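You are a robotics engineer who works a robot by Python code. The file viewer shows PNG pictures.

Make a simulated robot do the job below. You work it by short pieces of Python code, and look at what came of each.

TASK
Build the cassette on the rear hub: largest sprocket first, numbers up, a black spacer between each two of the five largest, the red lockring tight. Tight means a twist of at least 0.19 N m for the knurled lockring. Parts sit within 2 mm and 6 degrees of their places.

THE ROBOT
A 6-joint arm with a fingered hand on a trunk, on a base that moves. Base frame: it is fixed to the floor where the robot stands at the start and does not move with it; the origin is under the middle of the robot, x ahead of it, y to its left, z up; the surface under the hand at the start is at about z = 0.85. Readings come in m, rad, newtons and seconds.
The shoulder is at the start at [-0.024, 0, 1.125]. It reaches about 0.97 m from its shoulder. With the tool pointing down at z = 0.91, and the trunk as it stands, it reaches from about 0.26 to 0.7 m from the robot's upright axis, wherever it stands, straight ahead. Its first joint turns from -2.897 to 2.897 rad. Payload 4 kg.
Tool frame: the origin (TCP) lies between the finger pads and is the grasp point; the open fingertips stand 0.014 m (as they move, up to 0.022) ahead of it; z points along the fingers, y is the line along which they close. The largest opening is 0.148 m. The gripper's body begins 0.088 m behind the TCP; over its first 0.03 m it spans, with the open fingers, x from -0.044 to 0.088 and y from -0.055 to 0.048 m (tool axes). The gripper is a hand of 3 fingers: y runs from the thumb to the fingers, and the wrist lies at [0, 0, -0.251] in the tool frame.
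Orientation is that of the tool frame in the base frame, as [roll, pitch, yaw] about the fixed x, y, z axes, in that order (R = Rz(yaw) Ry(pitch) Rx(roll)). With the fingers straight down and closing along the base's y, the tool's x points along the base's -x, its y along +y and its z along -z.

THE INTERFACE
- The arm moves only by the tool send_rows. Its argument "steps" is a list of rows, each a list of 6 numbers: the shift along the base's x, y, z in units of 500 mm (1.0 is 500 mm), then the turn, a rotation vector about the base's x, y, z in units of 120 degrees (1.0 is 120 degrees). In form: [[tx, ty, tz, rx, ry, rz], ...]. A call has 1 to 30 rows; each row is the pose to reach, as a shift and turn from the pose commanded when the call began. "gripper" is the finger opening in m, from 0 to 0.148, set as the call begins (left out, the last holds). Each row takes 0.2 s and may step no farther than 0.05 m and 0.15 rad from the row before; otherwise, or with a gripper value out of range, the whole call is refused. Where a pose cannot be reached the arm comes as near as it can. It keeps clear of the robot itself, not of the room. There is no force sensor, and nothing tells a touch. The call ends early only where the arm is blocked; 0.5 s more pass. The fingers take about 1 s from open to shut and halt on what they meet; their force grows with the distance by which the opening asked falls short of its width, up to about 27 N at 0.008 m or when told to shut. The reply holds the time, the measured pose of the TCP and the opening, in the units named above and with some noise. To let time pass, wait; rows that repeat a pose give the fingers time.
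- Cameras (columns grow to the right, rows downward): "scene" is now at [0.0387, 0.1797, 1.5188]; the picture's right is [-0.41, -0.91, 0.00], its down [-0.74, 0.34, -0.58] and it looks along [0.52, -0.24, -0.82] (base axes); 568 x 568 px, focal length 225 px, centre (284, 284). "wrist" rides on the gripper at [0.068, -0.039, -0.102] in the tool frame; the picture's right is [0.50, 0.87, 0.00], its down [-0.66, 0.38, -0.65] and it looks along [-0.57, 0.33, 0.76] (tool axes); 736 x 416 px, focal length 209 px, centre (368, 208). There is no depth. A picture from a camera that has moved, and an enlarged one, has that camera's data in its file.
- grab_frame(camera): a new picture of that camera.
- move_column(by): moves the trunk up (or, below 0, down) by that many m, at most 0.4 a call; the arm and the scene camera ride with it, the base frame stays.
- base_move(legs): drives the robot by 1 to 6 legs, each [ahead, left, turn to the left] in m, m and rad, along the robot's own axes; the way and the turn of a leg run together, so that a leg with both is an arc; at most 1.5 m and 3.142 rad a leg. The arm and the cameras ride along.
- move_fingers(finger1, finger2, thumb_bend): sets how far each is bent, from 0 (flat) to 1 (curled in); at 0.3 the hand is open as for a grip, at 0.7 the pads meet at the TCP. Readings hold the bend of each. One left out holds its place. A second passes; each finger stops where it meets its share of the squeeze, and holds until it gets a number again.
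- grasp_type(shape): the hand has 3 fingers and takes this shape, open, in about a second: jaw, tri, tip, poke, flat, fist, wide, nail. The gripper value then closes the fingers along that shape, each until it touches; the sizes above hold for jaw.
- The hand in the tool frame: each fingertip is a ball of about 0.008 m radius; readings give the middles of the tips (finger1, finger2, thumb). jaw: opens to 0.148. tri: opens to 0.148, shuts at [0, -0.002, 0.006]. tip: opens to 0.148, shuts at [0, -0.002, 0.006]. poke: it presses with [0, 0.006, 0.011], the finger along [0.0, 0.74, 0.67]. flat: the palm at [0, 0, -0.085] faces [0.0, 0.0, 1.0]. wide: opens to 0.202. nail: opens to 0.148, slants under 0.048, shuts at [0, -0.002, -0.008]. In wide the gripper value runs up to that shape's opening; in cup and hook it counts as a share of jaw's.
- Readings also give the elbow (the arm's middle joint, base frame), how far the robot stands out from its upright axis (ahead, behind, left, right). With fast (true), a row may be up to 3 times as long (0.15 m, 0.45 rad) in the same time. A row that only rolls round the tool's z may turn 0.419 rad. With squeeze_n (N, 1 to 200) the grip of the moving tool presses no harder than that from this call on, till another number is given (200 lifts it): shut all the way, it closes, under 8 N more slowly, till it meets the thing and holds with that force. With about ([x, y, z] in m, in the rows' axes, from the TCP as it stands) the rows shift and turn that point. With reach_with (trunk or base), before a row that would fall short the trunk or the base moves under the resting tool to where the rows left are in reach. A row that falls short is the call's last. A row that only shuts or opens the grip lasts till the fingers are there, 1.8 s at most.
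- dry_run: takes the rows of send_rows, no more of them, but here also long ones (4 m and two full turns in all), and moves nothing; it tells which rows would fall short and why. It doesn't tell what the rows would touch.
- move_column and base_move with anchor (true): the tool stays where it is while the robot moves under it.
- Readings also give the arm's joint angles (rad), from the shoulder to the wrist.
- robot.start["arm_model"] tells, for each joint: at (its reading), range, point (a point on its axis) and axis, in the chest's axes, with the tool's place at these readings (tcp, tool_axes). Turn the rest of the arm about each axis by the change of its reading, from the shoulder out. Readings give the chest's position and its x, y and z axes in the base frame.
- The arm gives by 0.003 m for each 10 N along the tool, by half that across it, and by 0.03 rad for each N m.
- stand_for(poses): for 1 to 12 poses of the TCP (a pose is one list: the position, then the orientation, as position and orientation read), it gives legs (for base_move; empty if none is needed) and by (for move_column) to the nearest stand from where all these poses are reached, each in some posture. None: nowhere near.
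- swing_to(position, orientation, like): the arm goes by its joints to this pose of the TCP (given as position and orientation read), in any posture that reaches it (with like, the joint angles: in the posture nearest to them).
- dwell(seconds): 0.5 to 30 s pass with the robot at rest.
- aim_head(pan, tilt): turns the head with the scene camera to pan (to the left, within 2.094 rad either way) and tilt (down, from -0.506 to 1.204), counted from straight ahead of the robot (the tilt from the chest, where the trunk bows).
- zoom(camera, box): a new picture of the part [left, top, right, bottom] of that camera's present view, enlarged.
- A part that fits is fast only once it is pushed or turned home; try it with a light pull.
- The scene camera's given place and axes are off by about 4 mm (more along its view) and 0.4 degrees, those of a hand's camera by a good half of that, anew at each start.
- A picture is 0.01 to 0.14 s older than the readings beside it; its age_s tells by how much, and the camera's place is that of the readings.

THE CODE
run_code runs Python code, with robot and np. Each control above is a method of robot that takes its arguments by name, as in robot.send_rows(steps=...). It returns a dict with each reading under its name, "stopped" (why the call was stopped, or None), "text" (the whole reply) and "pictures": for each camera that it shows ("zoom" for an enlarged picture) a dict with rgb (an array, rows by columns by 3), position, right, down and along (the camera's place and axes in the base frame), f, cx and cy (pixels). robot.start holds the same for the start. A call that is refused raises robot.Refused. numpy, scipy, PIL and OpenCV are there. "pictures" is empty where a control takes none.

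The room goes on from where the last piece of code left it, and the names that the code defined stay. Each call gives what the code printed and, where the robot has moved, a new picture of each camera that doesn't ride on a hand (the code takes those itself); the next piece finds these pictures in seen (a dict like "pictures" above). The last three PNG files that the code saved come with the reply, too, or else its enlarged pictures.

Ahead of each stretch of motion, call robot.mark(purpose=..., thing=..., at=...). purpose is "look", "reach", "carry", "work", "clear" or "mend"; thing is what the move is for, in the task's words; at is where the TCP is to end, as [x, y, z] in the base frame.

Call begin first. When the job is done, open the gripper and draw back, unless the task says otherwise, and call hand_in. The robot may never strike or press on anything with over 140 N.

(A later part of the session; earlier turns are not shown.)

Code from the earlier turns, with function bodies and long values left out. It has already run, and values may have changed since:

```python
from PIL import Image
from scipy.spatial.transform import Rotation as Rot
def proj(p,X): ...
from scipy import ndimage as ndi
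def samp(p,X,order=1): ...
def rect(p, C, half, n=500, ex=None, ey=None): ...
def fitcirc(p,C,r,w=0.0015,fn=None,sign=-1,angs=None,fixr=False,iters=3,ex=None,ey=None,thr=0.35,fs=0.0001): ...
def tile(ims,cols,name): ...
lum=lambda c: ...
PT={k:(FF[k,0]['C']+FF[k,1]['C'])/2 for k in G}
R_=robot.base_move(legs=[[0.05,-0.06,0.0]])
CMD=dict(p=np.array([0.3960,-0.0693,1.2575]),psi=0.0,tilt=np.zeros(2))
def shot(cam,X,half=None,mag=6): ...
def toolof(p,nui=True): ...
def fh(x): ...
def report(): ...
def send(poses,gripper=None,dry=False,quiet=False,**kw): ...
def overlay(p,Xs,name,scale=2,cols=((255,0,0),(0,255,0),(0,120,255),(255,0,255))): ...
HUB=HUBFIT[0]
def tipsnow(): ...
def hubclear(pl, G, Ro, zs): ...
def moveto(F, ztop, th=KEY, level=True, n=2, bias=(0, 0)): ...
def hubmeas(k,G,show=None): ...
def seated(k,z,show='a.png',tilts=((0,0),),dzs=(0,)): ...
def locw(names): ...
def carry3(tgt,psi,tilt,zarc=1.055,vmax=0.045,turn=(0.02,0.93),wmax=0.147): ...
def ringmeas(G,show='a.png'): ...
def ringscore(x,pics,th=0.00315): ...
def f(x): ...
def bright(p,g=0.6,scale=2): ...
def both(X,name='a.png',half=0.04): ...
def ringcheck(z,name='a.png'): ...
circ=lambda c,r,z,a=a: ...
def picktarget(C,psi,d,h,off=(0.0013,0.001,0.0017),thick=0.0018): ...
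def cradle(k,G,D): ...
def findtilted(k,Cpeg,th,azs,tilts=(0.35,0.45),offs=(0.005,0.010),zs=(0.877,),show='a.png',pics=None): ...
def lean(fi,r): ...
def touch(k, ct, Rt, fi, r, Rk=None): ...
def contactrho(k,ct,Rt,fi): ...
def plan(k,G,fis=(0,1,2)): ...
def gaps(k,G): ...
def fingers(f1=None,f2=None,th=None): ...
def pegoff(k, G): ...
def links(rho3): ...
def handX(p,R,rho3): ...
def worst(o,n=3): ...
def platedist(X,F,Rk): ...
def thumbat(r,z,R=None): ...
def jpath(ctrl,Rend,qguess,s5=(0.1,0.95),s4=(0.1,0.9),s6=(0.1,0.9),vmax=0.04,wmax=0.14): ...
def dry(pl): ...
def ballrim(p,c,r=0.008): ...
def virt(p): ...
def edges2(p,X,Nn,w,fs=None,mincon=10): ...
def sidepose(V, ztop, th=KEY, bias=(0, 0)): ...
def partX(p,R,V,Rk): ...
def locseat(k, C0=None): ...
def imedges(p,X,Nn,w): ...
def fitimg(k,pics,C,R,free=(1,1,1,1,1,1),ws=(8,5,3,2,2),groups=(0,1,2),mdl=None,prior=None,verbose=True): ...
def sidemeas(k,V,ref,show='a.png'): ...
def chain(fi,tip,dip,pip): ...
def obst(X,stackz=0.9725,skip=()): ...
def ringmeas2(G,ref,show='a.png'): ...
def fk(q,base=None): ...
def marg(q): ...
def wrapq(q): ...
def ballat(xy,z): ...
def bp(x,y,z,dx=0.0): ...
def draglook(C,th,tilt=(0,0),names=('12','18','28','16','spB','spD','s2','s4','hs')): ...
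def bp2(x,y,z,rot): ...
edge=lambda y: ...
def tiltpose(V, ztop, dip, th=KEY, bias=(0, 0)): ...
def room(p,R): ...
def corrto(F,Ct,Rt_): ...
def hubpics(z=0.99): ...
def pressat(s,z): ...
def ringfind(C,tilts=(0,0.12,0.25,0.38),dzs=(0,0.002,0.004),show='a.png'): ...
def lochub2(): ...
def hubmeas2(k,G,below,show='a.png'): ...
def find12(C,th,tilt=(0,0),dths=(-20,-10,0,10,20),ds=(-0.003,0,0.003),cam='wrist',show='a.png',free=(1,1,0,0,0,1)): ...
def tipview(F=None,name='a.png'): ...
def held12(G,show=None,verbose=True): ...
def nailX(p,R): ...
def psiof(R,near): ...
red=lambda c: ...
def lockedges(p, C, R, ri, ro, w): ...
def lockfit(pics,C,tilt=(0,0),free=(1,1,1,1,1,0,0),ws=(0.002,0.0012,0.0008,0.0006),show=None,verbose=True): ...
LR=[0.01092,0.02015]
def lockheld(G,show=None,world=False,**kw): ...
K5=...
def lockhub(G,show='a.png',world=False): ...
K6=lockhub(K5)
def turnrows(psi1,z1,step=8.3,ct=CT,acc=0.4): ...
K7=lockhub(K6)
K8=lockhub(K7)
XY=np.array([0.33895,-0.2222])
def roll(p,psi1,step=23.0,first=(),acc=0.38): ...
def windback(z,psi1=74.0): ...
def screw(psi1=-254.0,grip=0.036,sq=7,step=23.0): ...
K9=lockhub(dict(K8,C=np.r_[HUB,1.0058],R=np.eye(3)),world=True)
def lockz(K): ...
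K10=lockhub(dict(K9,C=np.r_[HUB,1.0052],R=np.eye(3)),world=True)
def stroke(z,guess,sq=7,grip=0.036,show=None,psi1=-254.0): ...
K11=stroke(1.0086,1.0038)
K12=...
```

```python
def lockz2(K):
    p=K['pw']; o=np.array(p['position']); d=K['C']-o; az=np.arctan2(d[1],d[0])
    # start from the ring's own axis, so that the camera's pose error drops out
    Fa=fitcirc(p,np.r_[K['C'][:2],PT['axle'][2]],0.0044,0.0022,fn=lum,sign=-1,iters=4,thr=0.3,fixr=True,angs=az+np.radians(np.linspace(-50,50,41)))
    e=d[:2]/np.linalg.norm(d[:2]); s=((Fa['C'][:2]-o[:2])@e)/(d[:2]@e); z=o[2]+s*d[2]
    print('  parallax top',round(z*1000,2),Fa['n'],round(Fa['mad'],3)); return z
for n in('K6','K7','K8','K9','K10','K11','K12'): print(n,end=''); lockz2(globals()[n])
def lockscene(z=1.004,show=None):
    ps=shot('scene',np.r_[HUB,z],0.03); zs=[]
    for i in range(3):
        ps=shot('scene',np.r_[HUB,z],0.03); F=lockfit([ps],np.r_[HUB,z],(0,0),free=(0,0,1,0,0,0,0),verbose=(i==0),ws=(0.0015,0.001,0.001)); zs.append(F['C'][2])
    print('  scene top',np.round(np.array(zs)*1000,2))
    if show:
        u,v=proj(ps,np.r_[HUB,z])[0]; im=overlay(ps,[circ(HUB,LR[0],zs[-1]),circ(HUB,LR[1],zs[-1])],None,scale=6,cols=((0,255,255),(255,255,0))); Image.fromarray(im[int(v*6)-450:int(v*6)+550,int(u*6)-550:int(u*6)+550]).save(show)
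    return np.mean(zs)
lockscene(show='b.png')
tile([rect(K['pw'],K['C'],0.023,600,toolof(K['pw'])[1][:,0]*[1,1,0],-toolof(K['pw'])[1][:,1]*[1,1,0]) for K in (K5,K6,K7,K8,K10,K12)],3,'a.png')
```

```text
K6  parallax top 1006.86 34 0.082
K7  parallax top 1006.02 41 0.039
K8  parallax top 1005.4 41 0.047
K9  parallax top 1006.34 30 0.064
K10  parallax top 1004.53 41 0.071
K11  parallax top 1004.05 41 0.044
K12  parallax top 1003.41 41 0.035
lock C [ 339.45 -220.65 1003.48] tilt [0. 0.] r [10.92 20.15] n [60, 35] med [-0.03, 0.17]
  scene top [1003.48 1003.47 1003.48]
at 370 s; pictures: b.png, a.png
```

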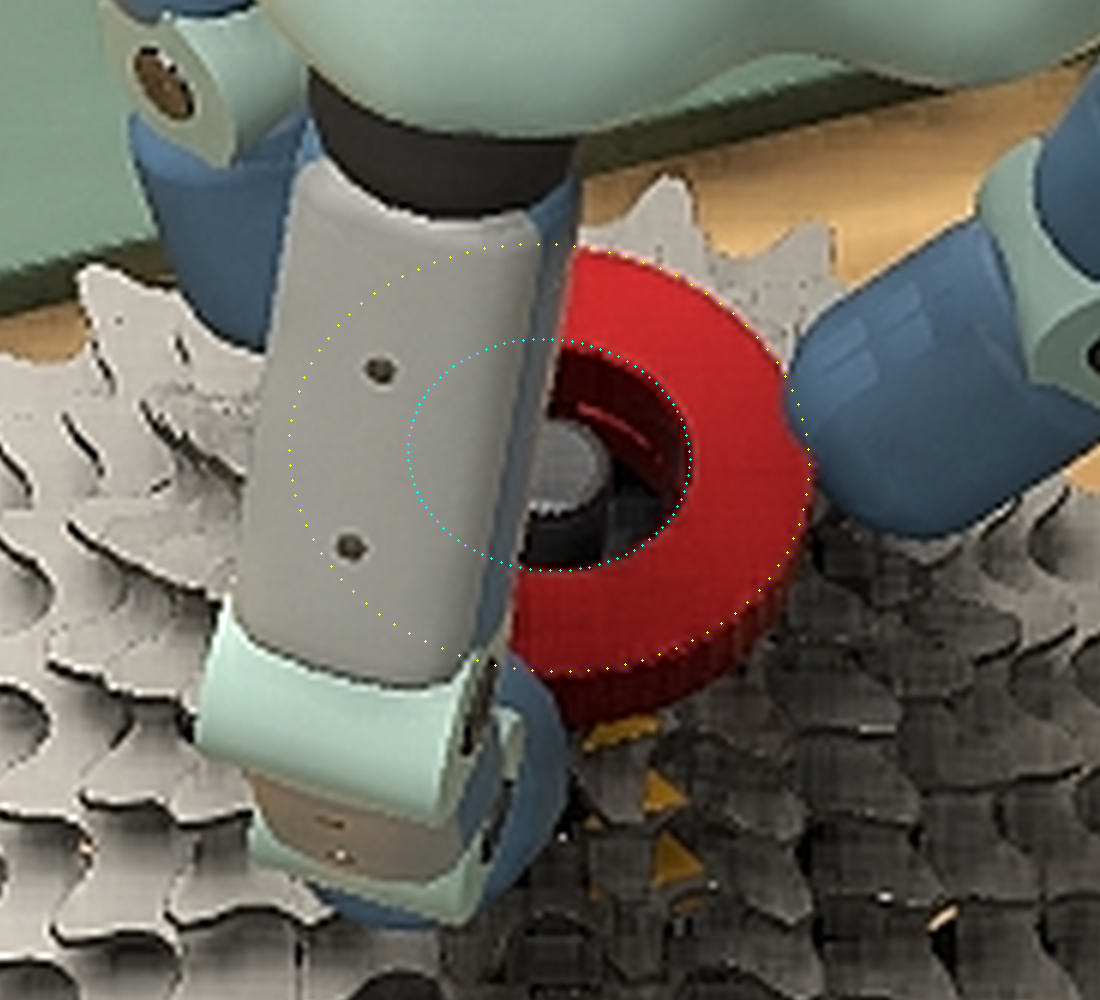

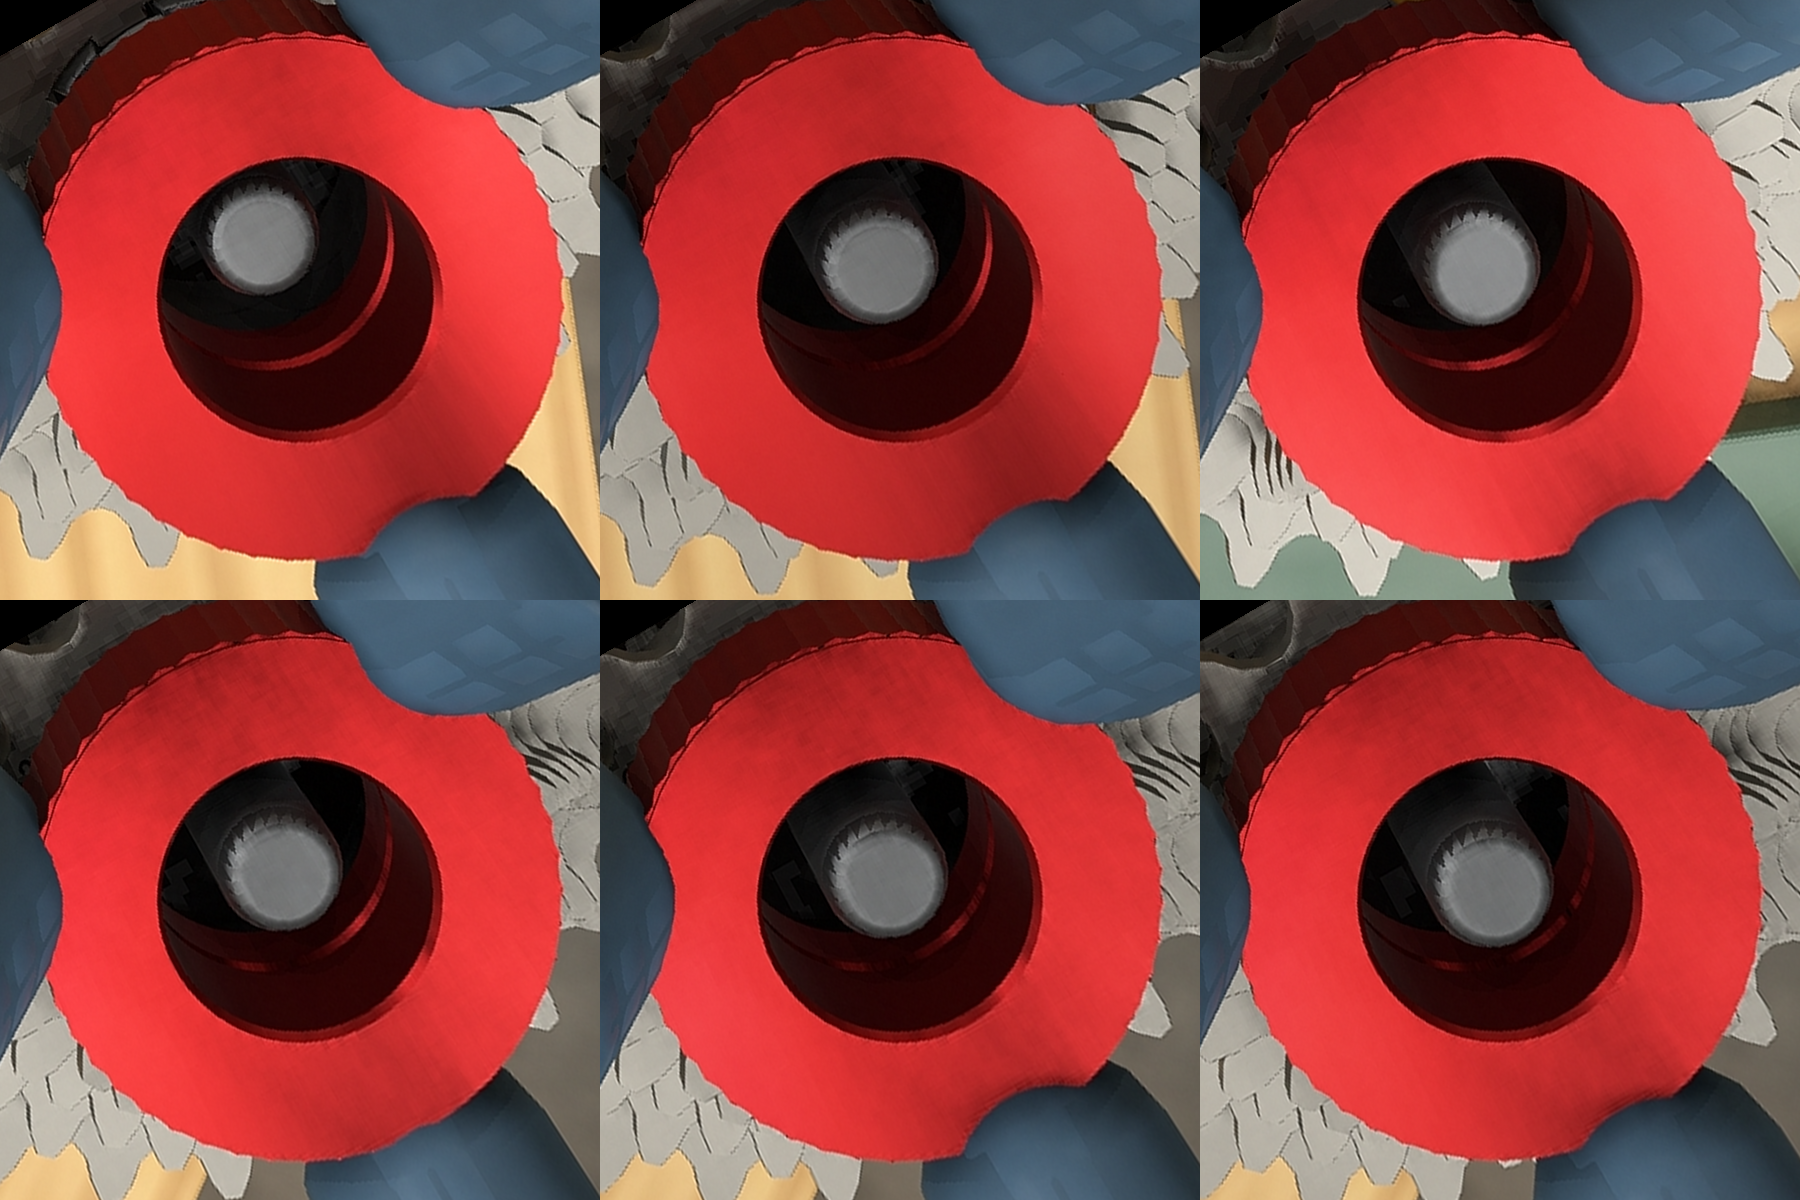

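```python
ZS=[1.00348]
K13=stroke(1.0086,1.0026,sq=11,grip=0.028,show='a.png'); lockz2(K13); ZS.append(lockscene(1.0026,show='b.png'))
```

```text
stop 205 t 379.6 cmd [ 0.3389 -0.2222  1.0086] -254.0 read-cmd mm [-0.4  2.   1. ] mrad [ 1.3  6.2 -0.4] w 0.0331 q [0.017, 0.052, 0.0, 2.203, 0.003, 0.759, 2.84] chest [-0.0607, -0.2119, 1.13]
  tips [[0.0198, 0.0118, 0.0056], [-0.0199, 0.0106, 0.0047], [0.0001, -0.0219, 0.0054]] [0.62, 0.62, 0.61]
18 13.75 spB 13.86 spA 13.85 s2 2.89 s4 2.89 14 13.8 nui [ 0.57  0.06 -1.17  1.01 -1.64 -0.78] res [-0.5 -0.3 -0.1  0.2  0.1  0.4  0.4 -0.1  0.8  0.3 -0.2 -0.3]
lock C [ 339.06 -220.32 1002.46] tilt [-0.24 -0.32] r [10.92 20.15] n [142, 85] med [0.03, -0.04]
  in tool [-0.08  0.15  6.26] tilt [-0.39  0.41] true-cmd [0.3 1.8 0.1]
   21 [-0.21  0.69 -0.74] -0.55 [89]   24 [-0.39  0.7  -0.59] -0.08 [118]   28 [-0.39  0.42 -0.31] -0.05 [162]
  ring off [ 0.01 -0.36] top 1003.06 raw 1002.46
  axle r 4.14 97 ring top by parallax 1003.26 sideways -0.04
  parallax top 1002.52 41 0.053
lock C [ 339.45 -220.65 1002.65] tilt [0. 0.] r [10.92 20.15] n [65, 31] med [0.07, 0.15]
  scene top [1002.65 1002.66 1002.65]
at 380 s; pictures: scene, a.png, b.png
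```

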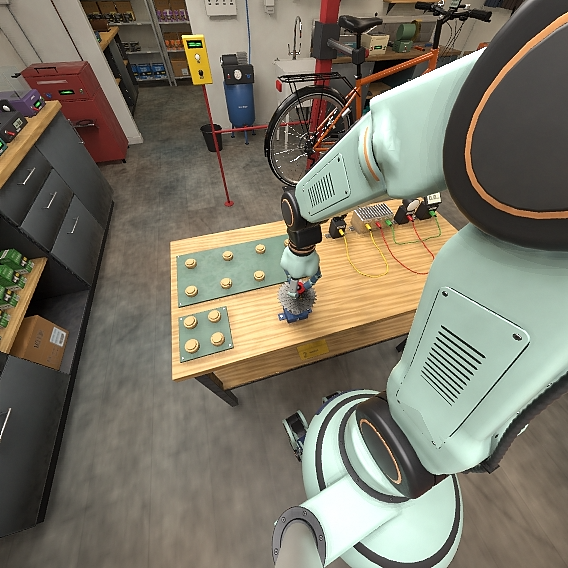

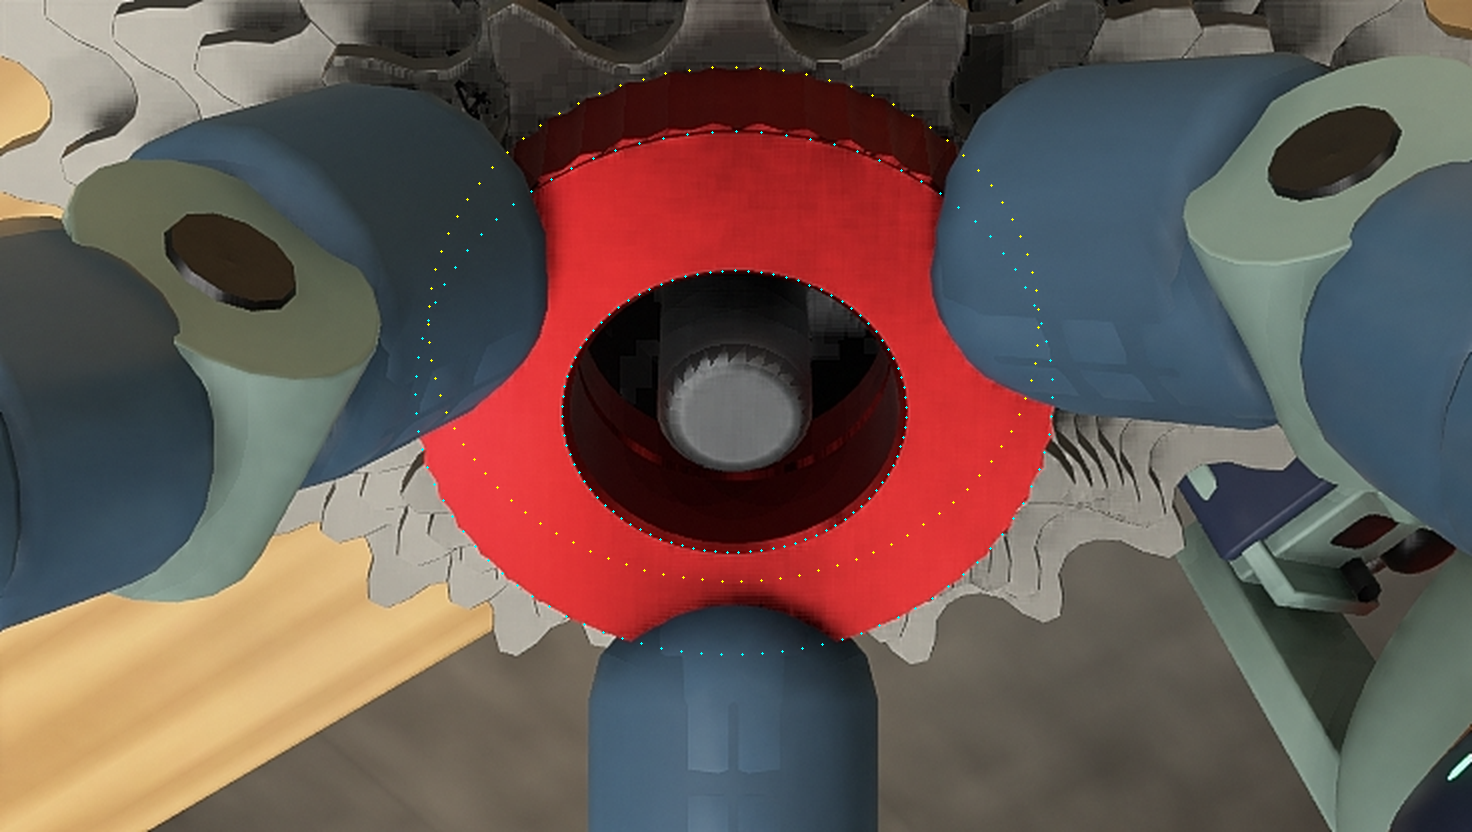

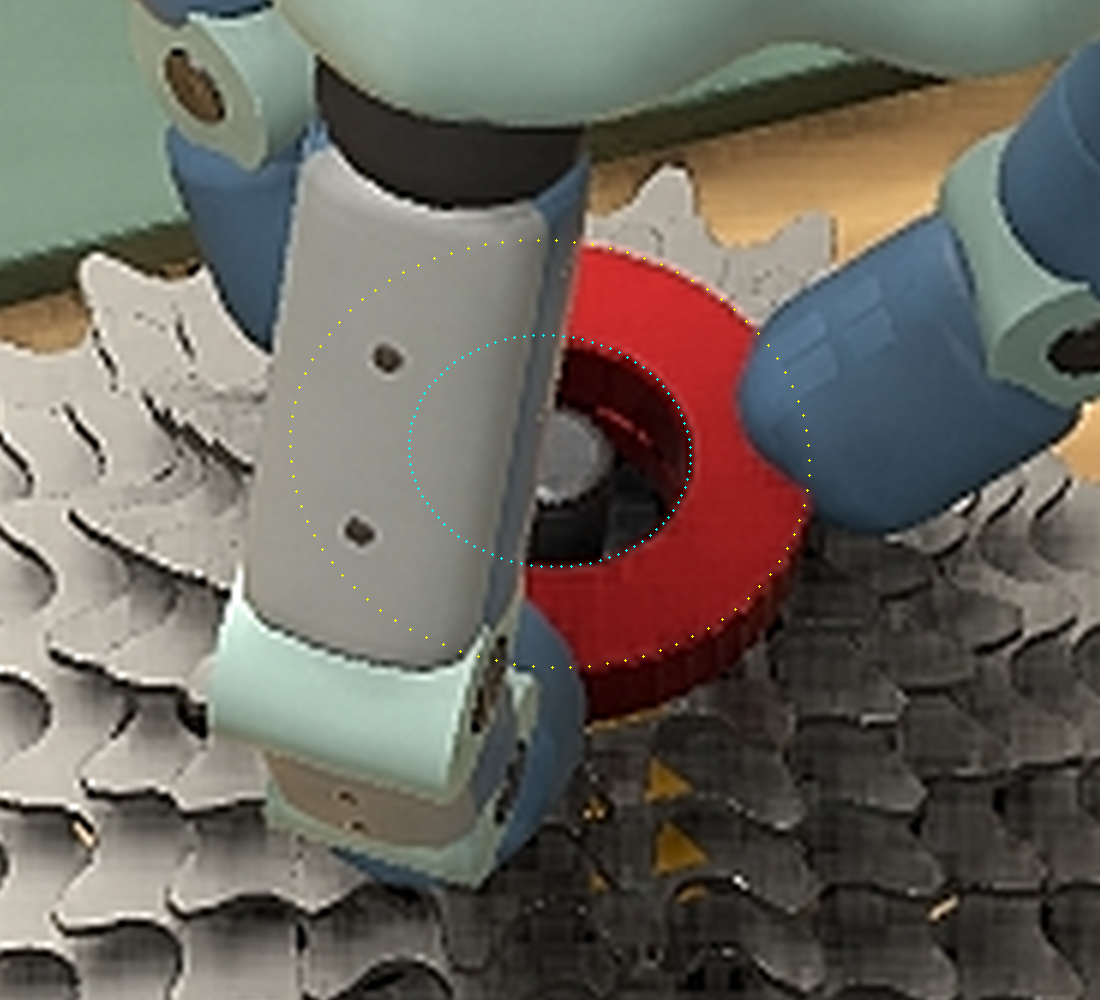

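```python
def yawerr(K):
    t,R=toolof(K['pw']); e=Rot.from_matrix(R@CMD['R'].T).as_rotvec()*1000; tp=tipsnow()
    an=(np.degrees(np.arctan2(tp[:,1],tp[:,0]))-np.array([30,150,270])+180)%360-180
    print('  hand rot err (camera) mrad',np.round(e,1),'tips rho',np.round(np.hypot(*tp[:,:2].T)*1000,1),'side deg',np.round(an,1)); return e[2]
for n in('K8','K10','K11','K12','K13'):
    t,R=toolof(globals()[n]['pw']); print(n,np.round(Rot.from_matrix(R@CMD['R'].T).as_rotvec()*1000,1))
K14=stroke(1.0082,1.0017,sq=11,grip=0.028,show='a.png'); lockz2(K14); yawerr(K14); ZS.append(lockscene(1.0017,show='b.png'))
```

```text
K8 [-7.8  3.6 -6.4]
K10 [-4.5  2.5 -4.3]
K11 [-1.8  4.8  2.5]
K12 [-2.4  4.9 -0.6]
K13 [ 0.4  3.2 -2.2]
stop 207 t 389.2 cmd [ 0.3389 -0.2222  1.0082] -254.0 read-cmd mm [0.7 1.3 2.7] mrad [-2.4 -2.4  3.5] w 0.0305 q [0.014, 0.047, 0.0, 2.203, -0.003, 0.759, 2.843] chest [-0.061, -0.212, 1.13]
  tips [[0.0197, 0.0098, 0.0053], [-0.0198, 0.0109, 0.0049], [0.0002, -0.0189, 0.0041]] [0.63, 0.63, 0.63]
18 13.82 spB 13.87 s2 2.92 s4 2.86 14 13.85 nui [ 0.02  0.32 -0.09 -0.13  0.93 -2.03] res [-0.3  0.3 -0.2 -0.1  0.1  0.   0.4  0.   0.1 -0.1]
lock C [ 338.92 -220.51 1001.67] tilt [-0.06 -0.32] r [10.92 20.15] n [130, 73] med [0.03, -0.05]
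  in tool [-0.02  0.57  9.08] tilt [0.06 0.19] true-cmd [0.5 1.9 2.6]
   21 [-0.28  0.44 -0.49] -0.55 [88]   24 [-0.45  0.41 -0.17] -0.1 [113]   28 [-0.48  0.16 -0.06] -0.07 [168]
  ring off [-0.08 -0.27] top 1001.84 raw 1001.67
  axle r 4.18 79 ring top by parallax 1002.34 sideways -0.22
  parallax top 1001.58 41 0.053
  hand rot err (camera) mrad [-3.1 -2.8  4.1] tips rho [22.  22.6 18.9] side deg [-3.6  1.2  0.6]
lock C [ 339.45 -220.65 1001.7 ] tilt [0. 0.] r [10.92 20.15] n [61, 26] med [0.03, 0.19]
  scene top [1001.7  1001.69 1001.69]
at 389 s; pictures: scene, a.png, b.png
```

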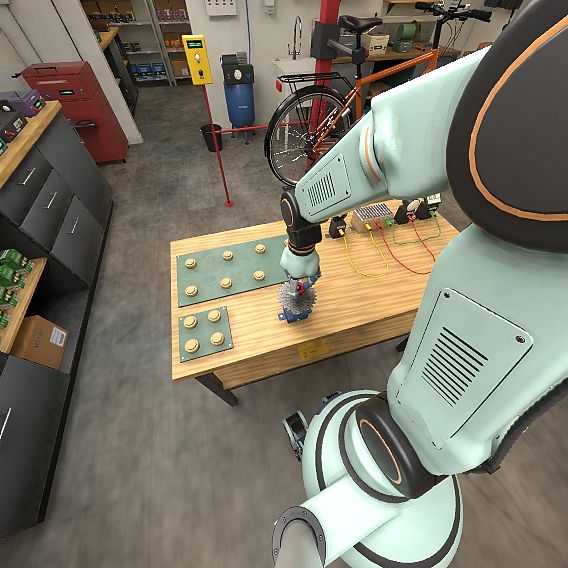

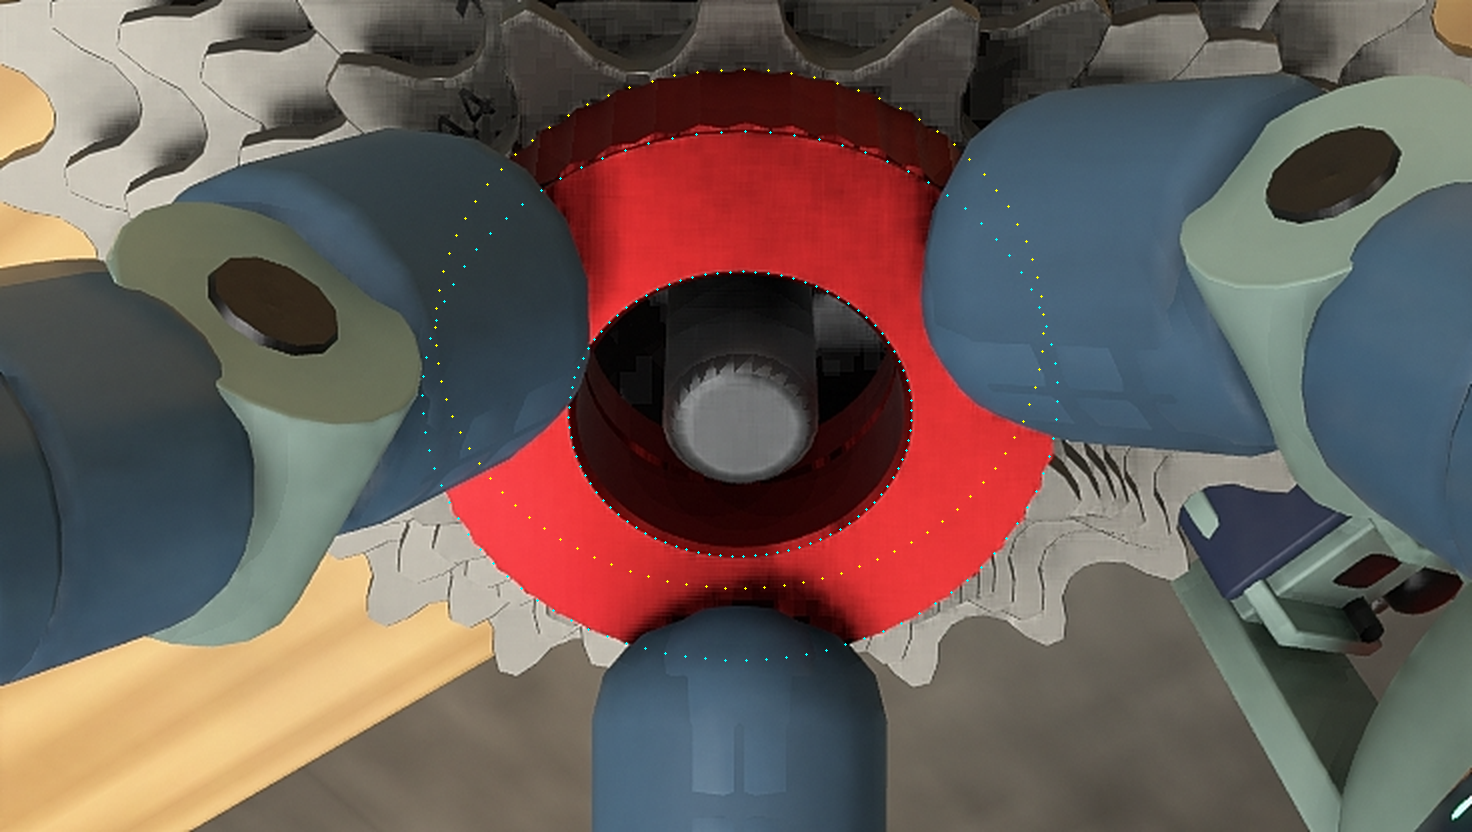

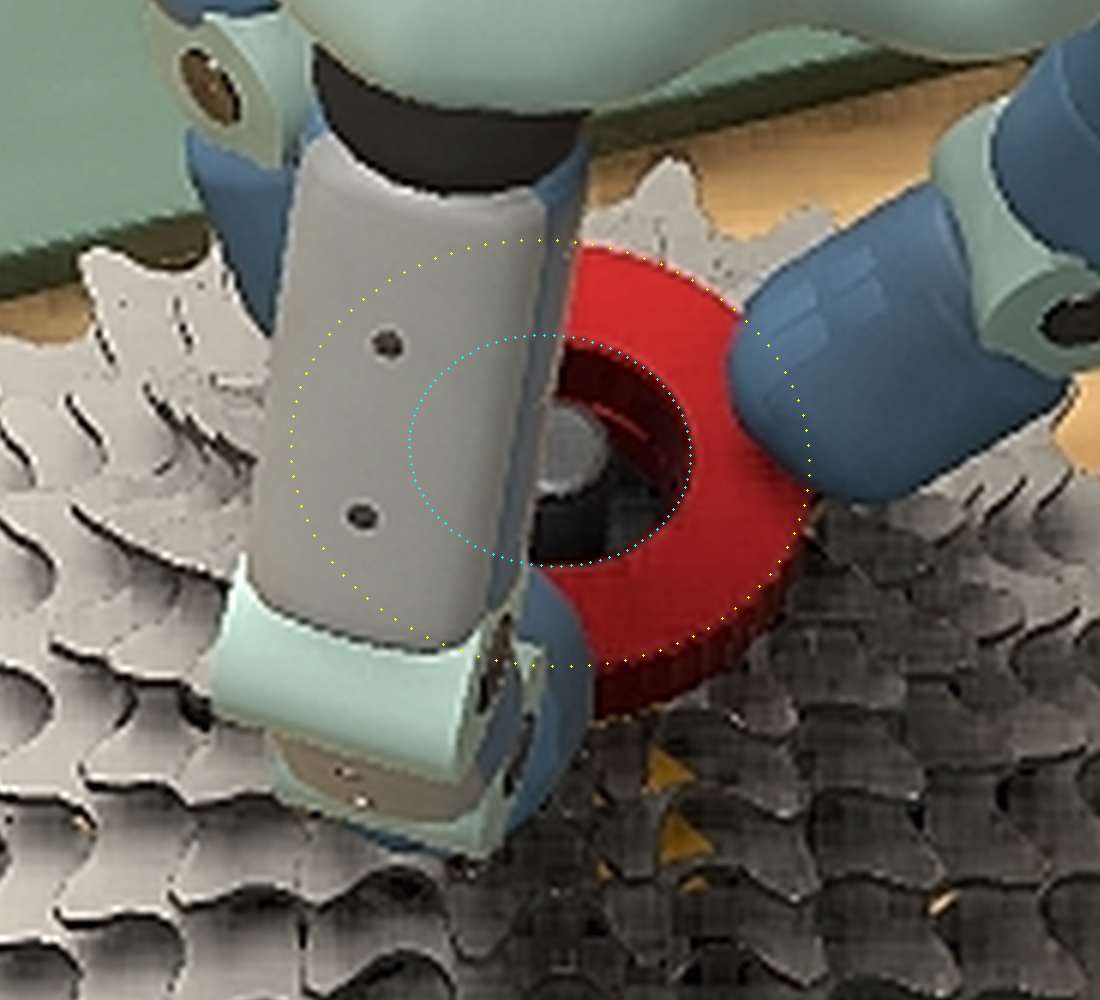

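```python
robot.mark(purpose='work',thing='red lockring: tighten it',at=[float(XY[0]),float(XY[1]),1.004])
windback(1.0088)
p=CMD['p'].copy(); q=np.r_[XY,1.0042]; z2=np.zeros(2)
first=[(p,74.0,z2),(np.r_[XY,1.0065],70.0,z2),(q,62.0,z2)]
send(roll(q,-106.0,step=20,first=first,acc=0.5),gripper=0.030,squeeze_n=12)
K15=lockhub(dict(K9,C=np.r_[HUB,1.0012],R=np.eye(3)),world=True,show='a.png'); lockz2(K15); yawerr(K15); ZS.append(lockscene(1.0012,show='b.png'))
```

```text
stop 209 t 397.2 cmd [ 0.3389 -0.2222  1.0042] -106.0 read-cmd mm [-1.   2.2  4.8] mrad [-2.5 -5.1 -1.5] w 0.035 q [0.017, 0.051, 0.0, 2.211, 0.002, 0.744, 0.257] chest [-0.061, -0.2121, 1.13]
  tips [[0.0188, 0.0104, 0.004], [-0.0179, 0.0112, 0.0044], [-0.0001, -0.0228, 0.0037]] [0.63, 0.63, 0.61]
12 13.97 16 13.96 m4 3.0 nui [ 0.25 -0.29  0.45  2.4   0.81 -0.86] res [-0.1  0.6  0.1 -0.4  0.2 -0.7]
lock C [ 339.13 -220.16 1002.03] tilt [0.4  0.12] r [10.92 20.15] n [130, 69] med [0.03, -0.05]
  in tool [0.12 0.37 6.09] tilt [-0.3   0.41] true-cmd [-0.2  2.   3.9]
   21 [0.1  0.44 0.07] -0.56 [89]   24 [-0.09  0.42  0.35] -0.09 [106]   28 [-0.21  0.28  0.66] -0.04 [165]
  ring off [-0.22  0.06] top 1001.68 raw 1002.03
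  parallax top 1001.1 40 0.056
  hand rot err (camera) mrad [ 0.1 -3.4 -1. ] tips rho [21.5 21.1 22.8] side deg [-1.  -2.  -0.3]
lock C [ 339.45 -220.65 1001.15] tilt [0. 0.] r [10.92 20.15] n [70, 29] med [-0.16, 0.01]
  scene top [1001.15 1001.15 1001.15]
at 397 s; pictures: scene, a.png, b.png
```

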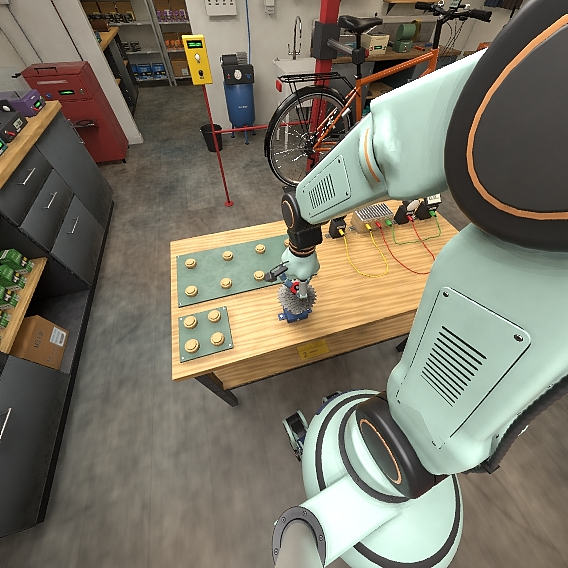

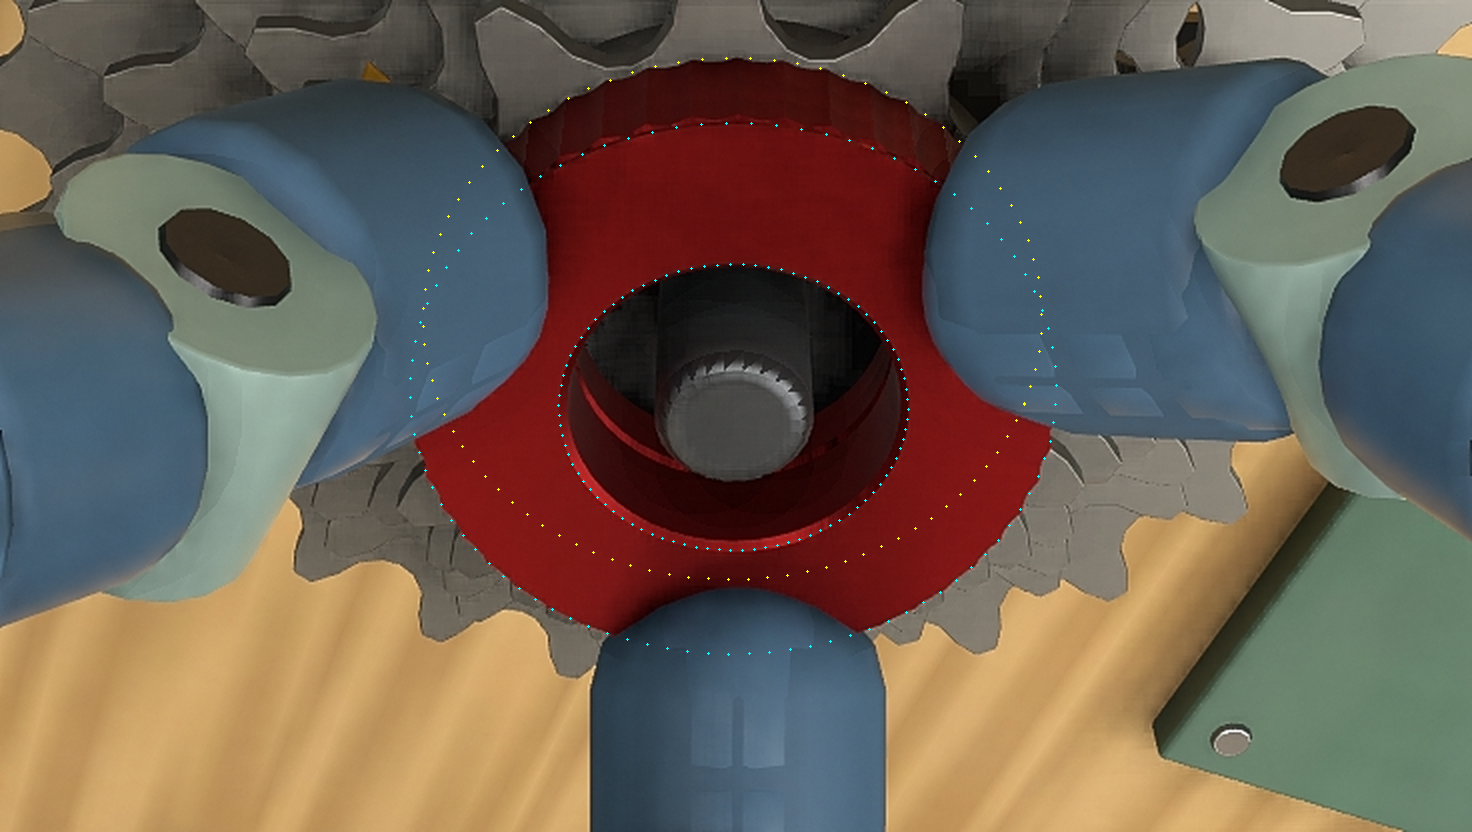

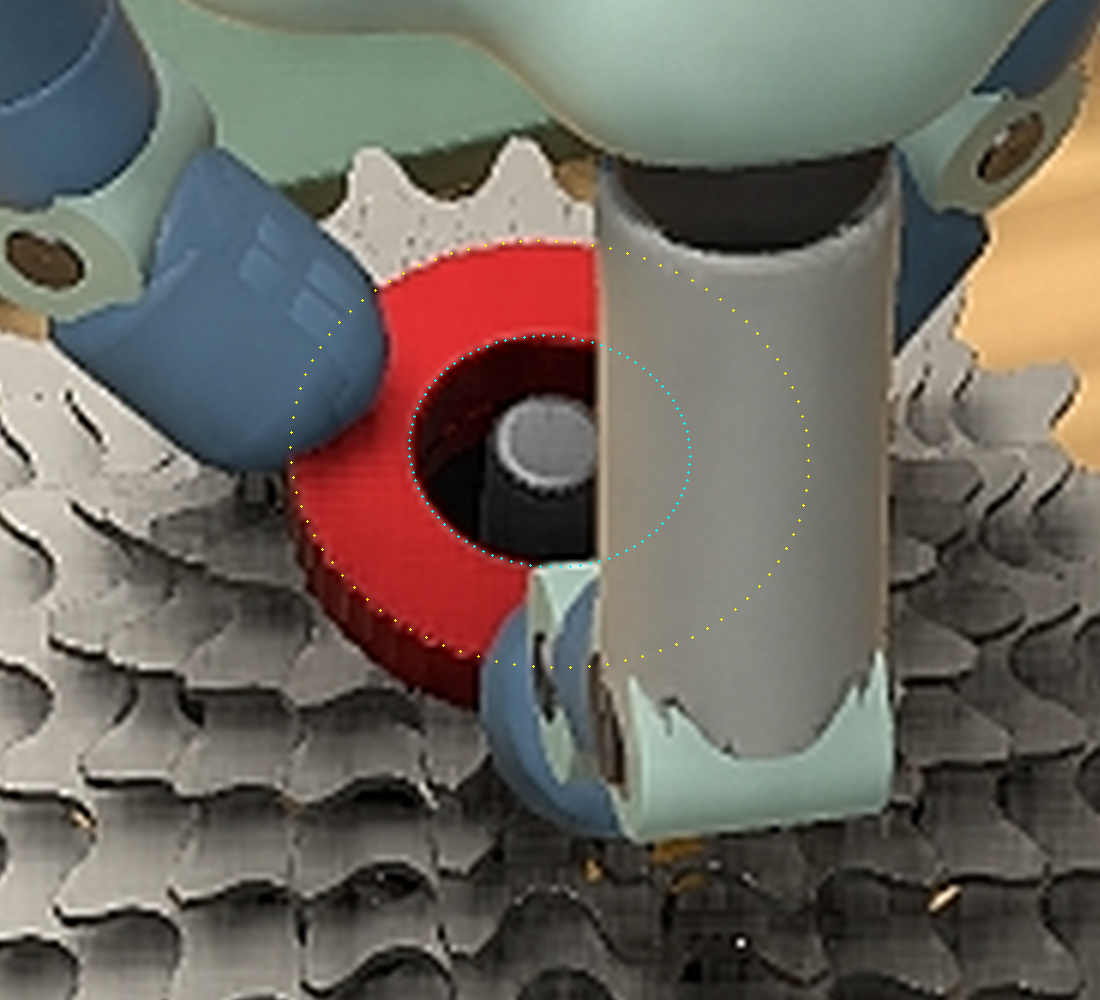

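```python
def knurl(K,N=None):
    p=K['pw']; an=np.radians(np.arange(0,360,0.5)); D=np.c_[np.cos(an),np.sin(an),0*an]@K['R'].T; s=np.linspace(0.0192,0.0216,49)
    v=samp(p,K['C']+D[:,None]*s[None,:,None]); ok=~np.isnan(v).any((1,2)); v=np.nan_to_num(v)
    rd=(v[...,0]-0.5*(v[...,1]+v[...,2]))/(v.sum(-1)+10); ins=rd[:,2]; out=rd[:,-1]
    d=K['C']-np.array(p['position']); rel_=(np.degrees(an-np.arctan2(d[1],d[0]))+180)%360-180
    ok&=(ins>0.4)&(out<0.2)&(np.abs(rel_)<100)
    e=np.clip((rd-out[:,None])/np.maximum(ins-out,1e-3)[:,None],0,1).sum(1)*(s[1]-s[0]); w=ok.astype(float)
    e=(e-ndi.gaussian_filter1d(e*w,12,mode='wrap')/np.maximum(ndi.gaussian_filter1d(w,12,mode='wrap'),1e-6))*w
    if N is None: return {n:round(abs((e*np.exp(1j*n*an)).sum())/w.sum()*2000,3) for n in range(30,70)}
    c=(e*np.exp(1j*N*an)).sum()/w.sum()*2; return np.degrees(np.angle(c))/N%(360/N),abs(c)*1000
sp=knurl(K9); NK=max(sp,key=sp.get); print(NK,sp[NK],sorted(sp.values())[-5:])
for n,ps_ in (('K5',74),('K6',74),('K7',-16),('K8',-254),('K9',74),('K10',-254),('K11',-254),('K12',-254),('K13',-254),('K14',-254),('K15',-106)): print(n,np.round(knurl(globals()[n],NK),2))
print('stroke mod period',(-328)%(360/NK),(-90)%(360/NK),(-238)%(360/NK),(-180)%(360/NK))
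```

```text
45 0.048 [np.float64(0.022), np.float64(0.044), np.float64(0.044), np.float64(0.044), np.float64(0.048)]
K5 [1.21 0.03]
K6 [2.02 0.05]
K7 [3.11 0.03]
K8 [5.04 0.04]
K9 [7.68 0.05]
K10 [2.25 0.06]
K11 [7.98 0.04]
K12 [5.19 0.06]
K13 [7.49 0.07]
K14 [2.97 0.06]
K15 [7.43 0.07]
stroke mod period 0.0 6.0 2.0 4.0
at 397 s; pictures: none, as the robot has not moved
```

```python
send(roll(q,-166.0,step=14,acc=0.5))
K16=lockhub(dict(K9,C=np.r_[HUB,1.0012],R=np.eye(3)),world=True,show='a.png'); lockz2(K16); yawerr(K16); ZS.append(lockscene(1.0012,show='b.png'))
```

```text
stop 210 t 398.9 cmd [ 0.3389 -0.2222  1.0042] -166.0 read-cmd mm [-2.7  2.5  7.4] mrad [ 4.9 -0.8  4.7] w 0.0335 q [0.023, 0.045, 0.0, 2.21, 0.014, 0.754, 1.286] chest [-0.0616, -0.2127, 1.1289]
  tips [[0.0229, 0.01, 0.005], [-0.0163, 0.013, 0.004], [0.0007, -0.0175, 0.0025]] [0.62, 0.64, 0.62]
m4 2.95 nui [-0.11 -0.21 -0.    0.84 -0.43 -0.79] res [-0.1 -0.1]
lock C [ 338.52 -220.81 1000.53] tilt [0.18 0.24] r [10.92 20.15] n [104, 65] med [0.01, -0.02]
  in tool [1.82 1.34 9.44] tilt [ 0.51 -0.09] true-cmd [-2.6  2.2  5.8]
   21 [-0.42  0.21 -0.86] -0.49 [88]   24 [-0.68  0.18 -0.76] -0.04 [102]   28 [-0.57  0.03 -0.16] 0.08 [163]
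  ring off [-0.36 -0.35] top 1001.28 raw 1000.53
  parallax top 1001.02 39 0.081
  hand rot err (camera) mrad [ 6.8 -4.1  6.5] tips rho [25.  20.8 17.5] side deg [-6.4 -8.6  2.3]
lock C [ 339.45 -220.65 1001.05] tilt [0. 0.] r [10.92 20.15] n [91, 55] med [-0.02, 0.09]
  scene top [1001.05 1001.05 1001.06]
at 399 s; pictures: scene, a.png, b.png
```

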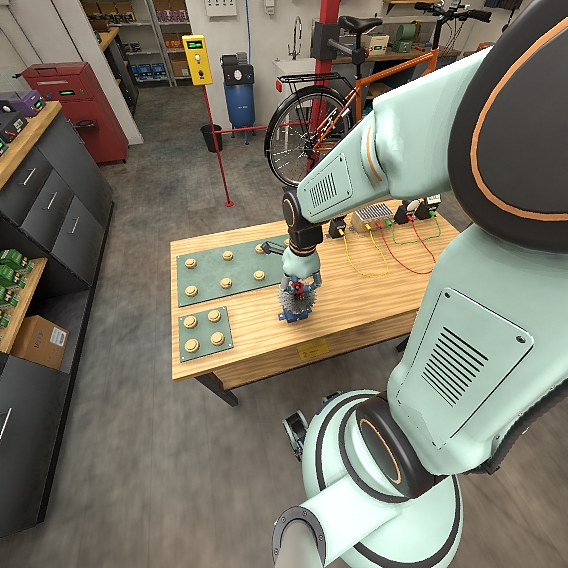

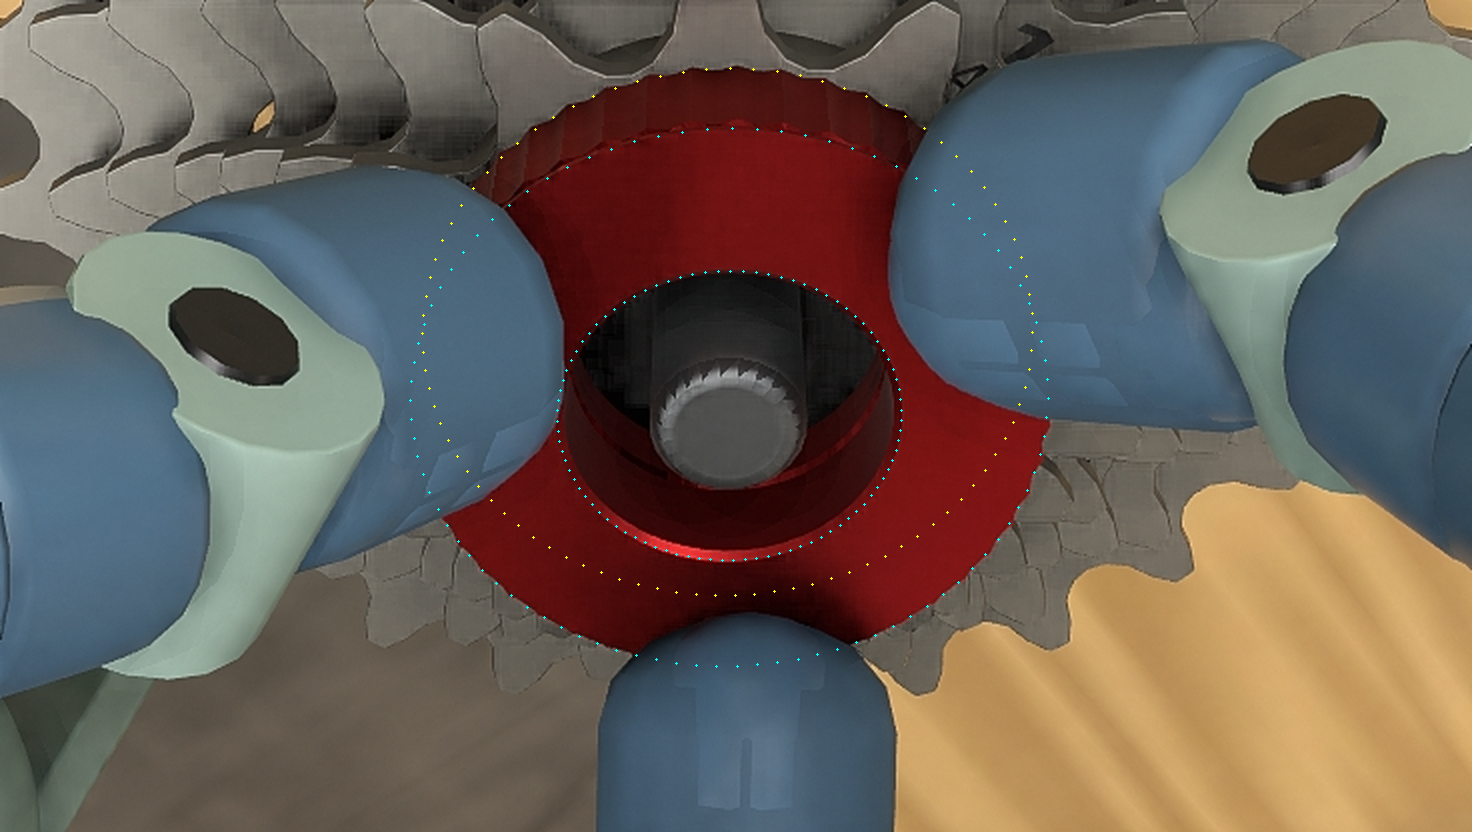

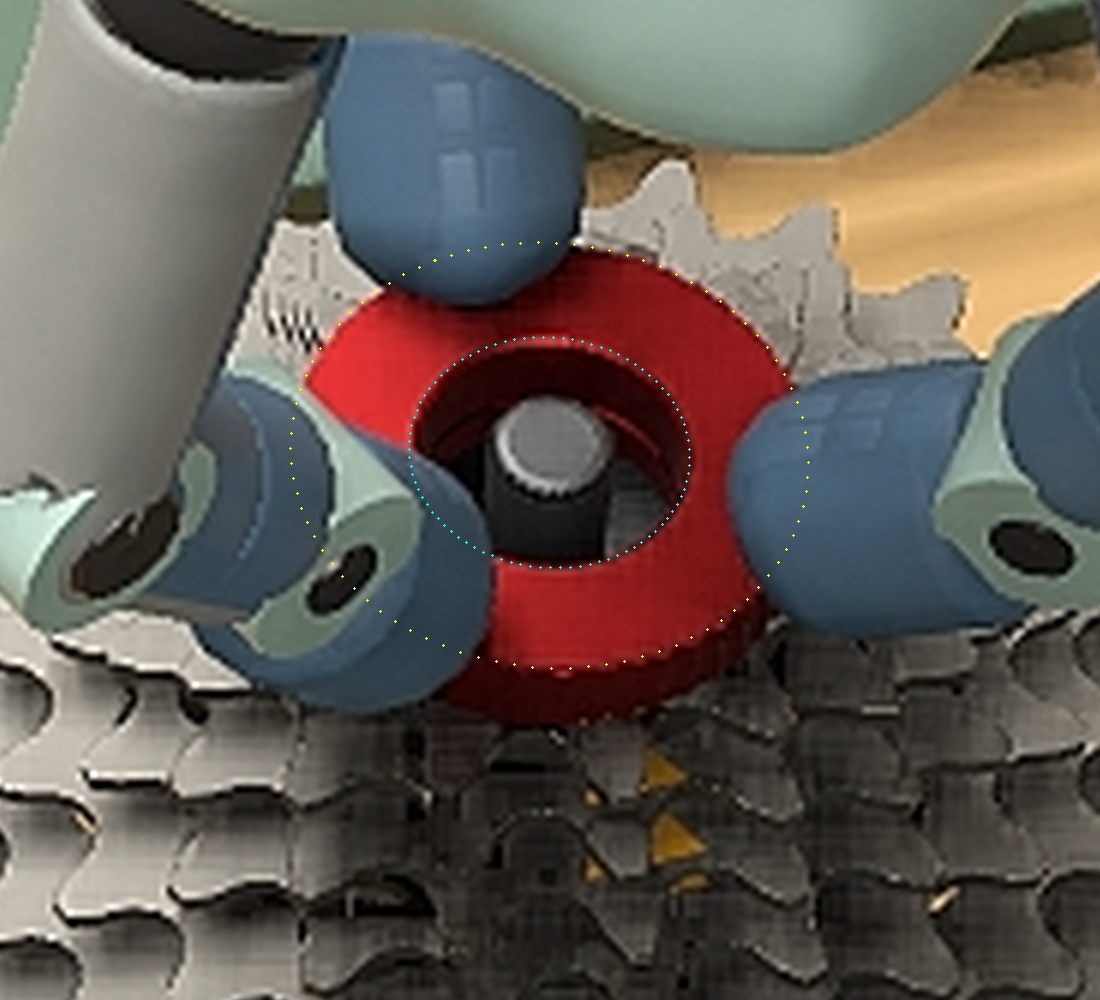

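```python
def knurl2(K,N=48,full=False):
    # ridges along the lower silhouette on the camera's side, by world angle
    p=K['pw']; d=np.array(p['position'])-K['C']; a0=np.degrees(np.arctan2(d[1],d[0])); ad=a0+np.arange(-50,50,0.25); an=np.radians(ad)
    D=np.c_[np.cos(an),np.sin(an),0*an]@K['R'].T; s=np.linspace(0.0190,0.0216,53)
    v=samp(p,K['C']-0.008*K['R'][:,2]+D[:,None]*s[None,:,None]); v=np.nan_to_num(v)
    rd=(v[...,0]-0.5*(v[...,1]+v[...,2]))/(v.sum(-1)+6); ins=rd[:,:4].mean(1); out=rd[:,-3:].mean(1); ok=(ins>0.25)&(out<0.15)&(out>-0.04)
    e=np.clip((rd-out[:,None])/np.maximum(ins-out,1e-3)[:,None],0,1).sum(1)*(s[1]-s[0]); w=ok.astype(float)
    e=(e-ndi.gaussian_filter1d(e*w,24)/np.maximum(ndi.gaussian_filter1d(w,24),1e-6))*w
    if full: return {n:round(float(abs((e*np.exp(1j*n*an)).sum())/w.sum()*2000),3) for n in range(36,64)}
    c=(e*np.exp(1j*N*an)).sum()/w.sum()*2; return round(float(np.degrees(np.angle(c))/N%(360/N)),2),round(float(abs(c)*1000),3),int(w.sum())
for n in('K9','K14','K15','K16'):
    sp=knurl2(globals()[n],full=True); print(n,sorted(sp.items(),key=lambda x:-x[1])[:4])
print([(n,knurl2(globals()[n])) for n in('K5','K6','K7','K8','K9','K10','K11','K12','K13','K14','K15','K16')])
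send([(np.r_[XY,z],a,z2) for z,a in((1.0025,-168),(1.0008,-173),(1.0002,-180),(1.0002,-187),(1.0002,-191))])
K17=lockhub(dict(K9,C=np.r_[HUB,1.001],R=np.eye(3)),world=True,show='a.png'); lockz2(K17); yawerr(K17); ZS.append(lockscene(1.001,show='b.png')); print(knurl2(K17))
```

```text
K9 [(48, 0.128), (47, 0.109), (49, 0.104), (39, 0.077)]
K14 [(49, 0.13), (48, 0.122), (50, 0.105), (47, 0.082)]
K15 [(48, 0.131), (49, 0.118), (47, 0.111), (50, 0.077)]
K16 [(48, 0.139), (47, 0.127), (49, 0.121), (46, 0.087)]
[('K5', (4.15, 0.133, 347)), ('K6', (4.54, 0.112, 361)), ('K7', (6.19, 0.117, 277)), ('K8', (2.3, 0.12, 342)), ('K9', (2.3, 0.128, 400)), ('K10', (6.77, 0.133, 363)), ('K11', (5.14, 0.12, 364)), ('K12', (2.41, 0.132, 391)), ('K13', (4.43, 0.126, 347)), ('K14', (0.27, 0.122, 347)), ('K15', (5.74, 0.131, 347)), ('K16', (5.97, 0.139, 351))]
stop 211 t 400.2 cmd [ 0.3389 -0.2222  1.0002] -191.0 read-cmd mm [-4.4  4.5 10.5] mrad [ 7.5 -1.4 19. ] w 0.0353 q [0.017, 0.044, 0.0, 2.213, 0.016, 0.752, 1.71] chest [-0.0622, -0.2112, 1.1295]
  tips [[0.0273, 0.004, 0.0049], [-0.0126, 0.0172, 0.0026], [-0.0007, -0.0171, 0.0012]] [0.61, 0.65, 0.62]
m4 2.95 s4 2.87 nui [-0.19 -0.72  0.35  1.4   1.63 -3.39] res [-0.2 -0.3  0.1  0.1]
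lock C [ 339.21 -220.62 1001.3 ] tilt [ 0.17 -0.3 ] r [10.92 20.15] n [122, 69] med [0.03, -0.05]
  in tool [4.67 2.71 8.79] tilt [-0.17 -0.29] true-cmd [-3.9  5.   9.9]
   21 [-0.06  0.19 -0.58] -0.58 [86]   24 [-0.28  0.16 -0.48] -0.08 [104]   28 [-0.23 -0.06 -0.02] 0.02 [158]
  ring off [-0.01 -0.13] top 1001.78 raw 1001.3
  parallax top 1000.91 37 0.108
  hand rot err (camera) mrad [ 8.5 -3.3 22.4] tips rho [27.6 21.3 17.1] side deg [-21.7 -23.8  -2.3]
lock C [ 339.45 -220.65 1001.16] tilt [0. 0.] r [10.92 20.15] n [110, 50] med [-0.05, 0.07]
  scene top [1001.16 1001.16 1001.17]
(5.74, 0.136, 282)
at 400 s; pictures: scene, a.png, b.png
```

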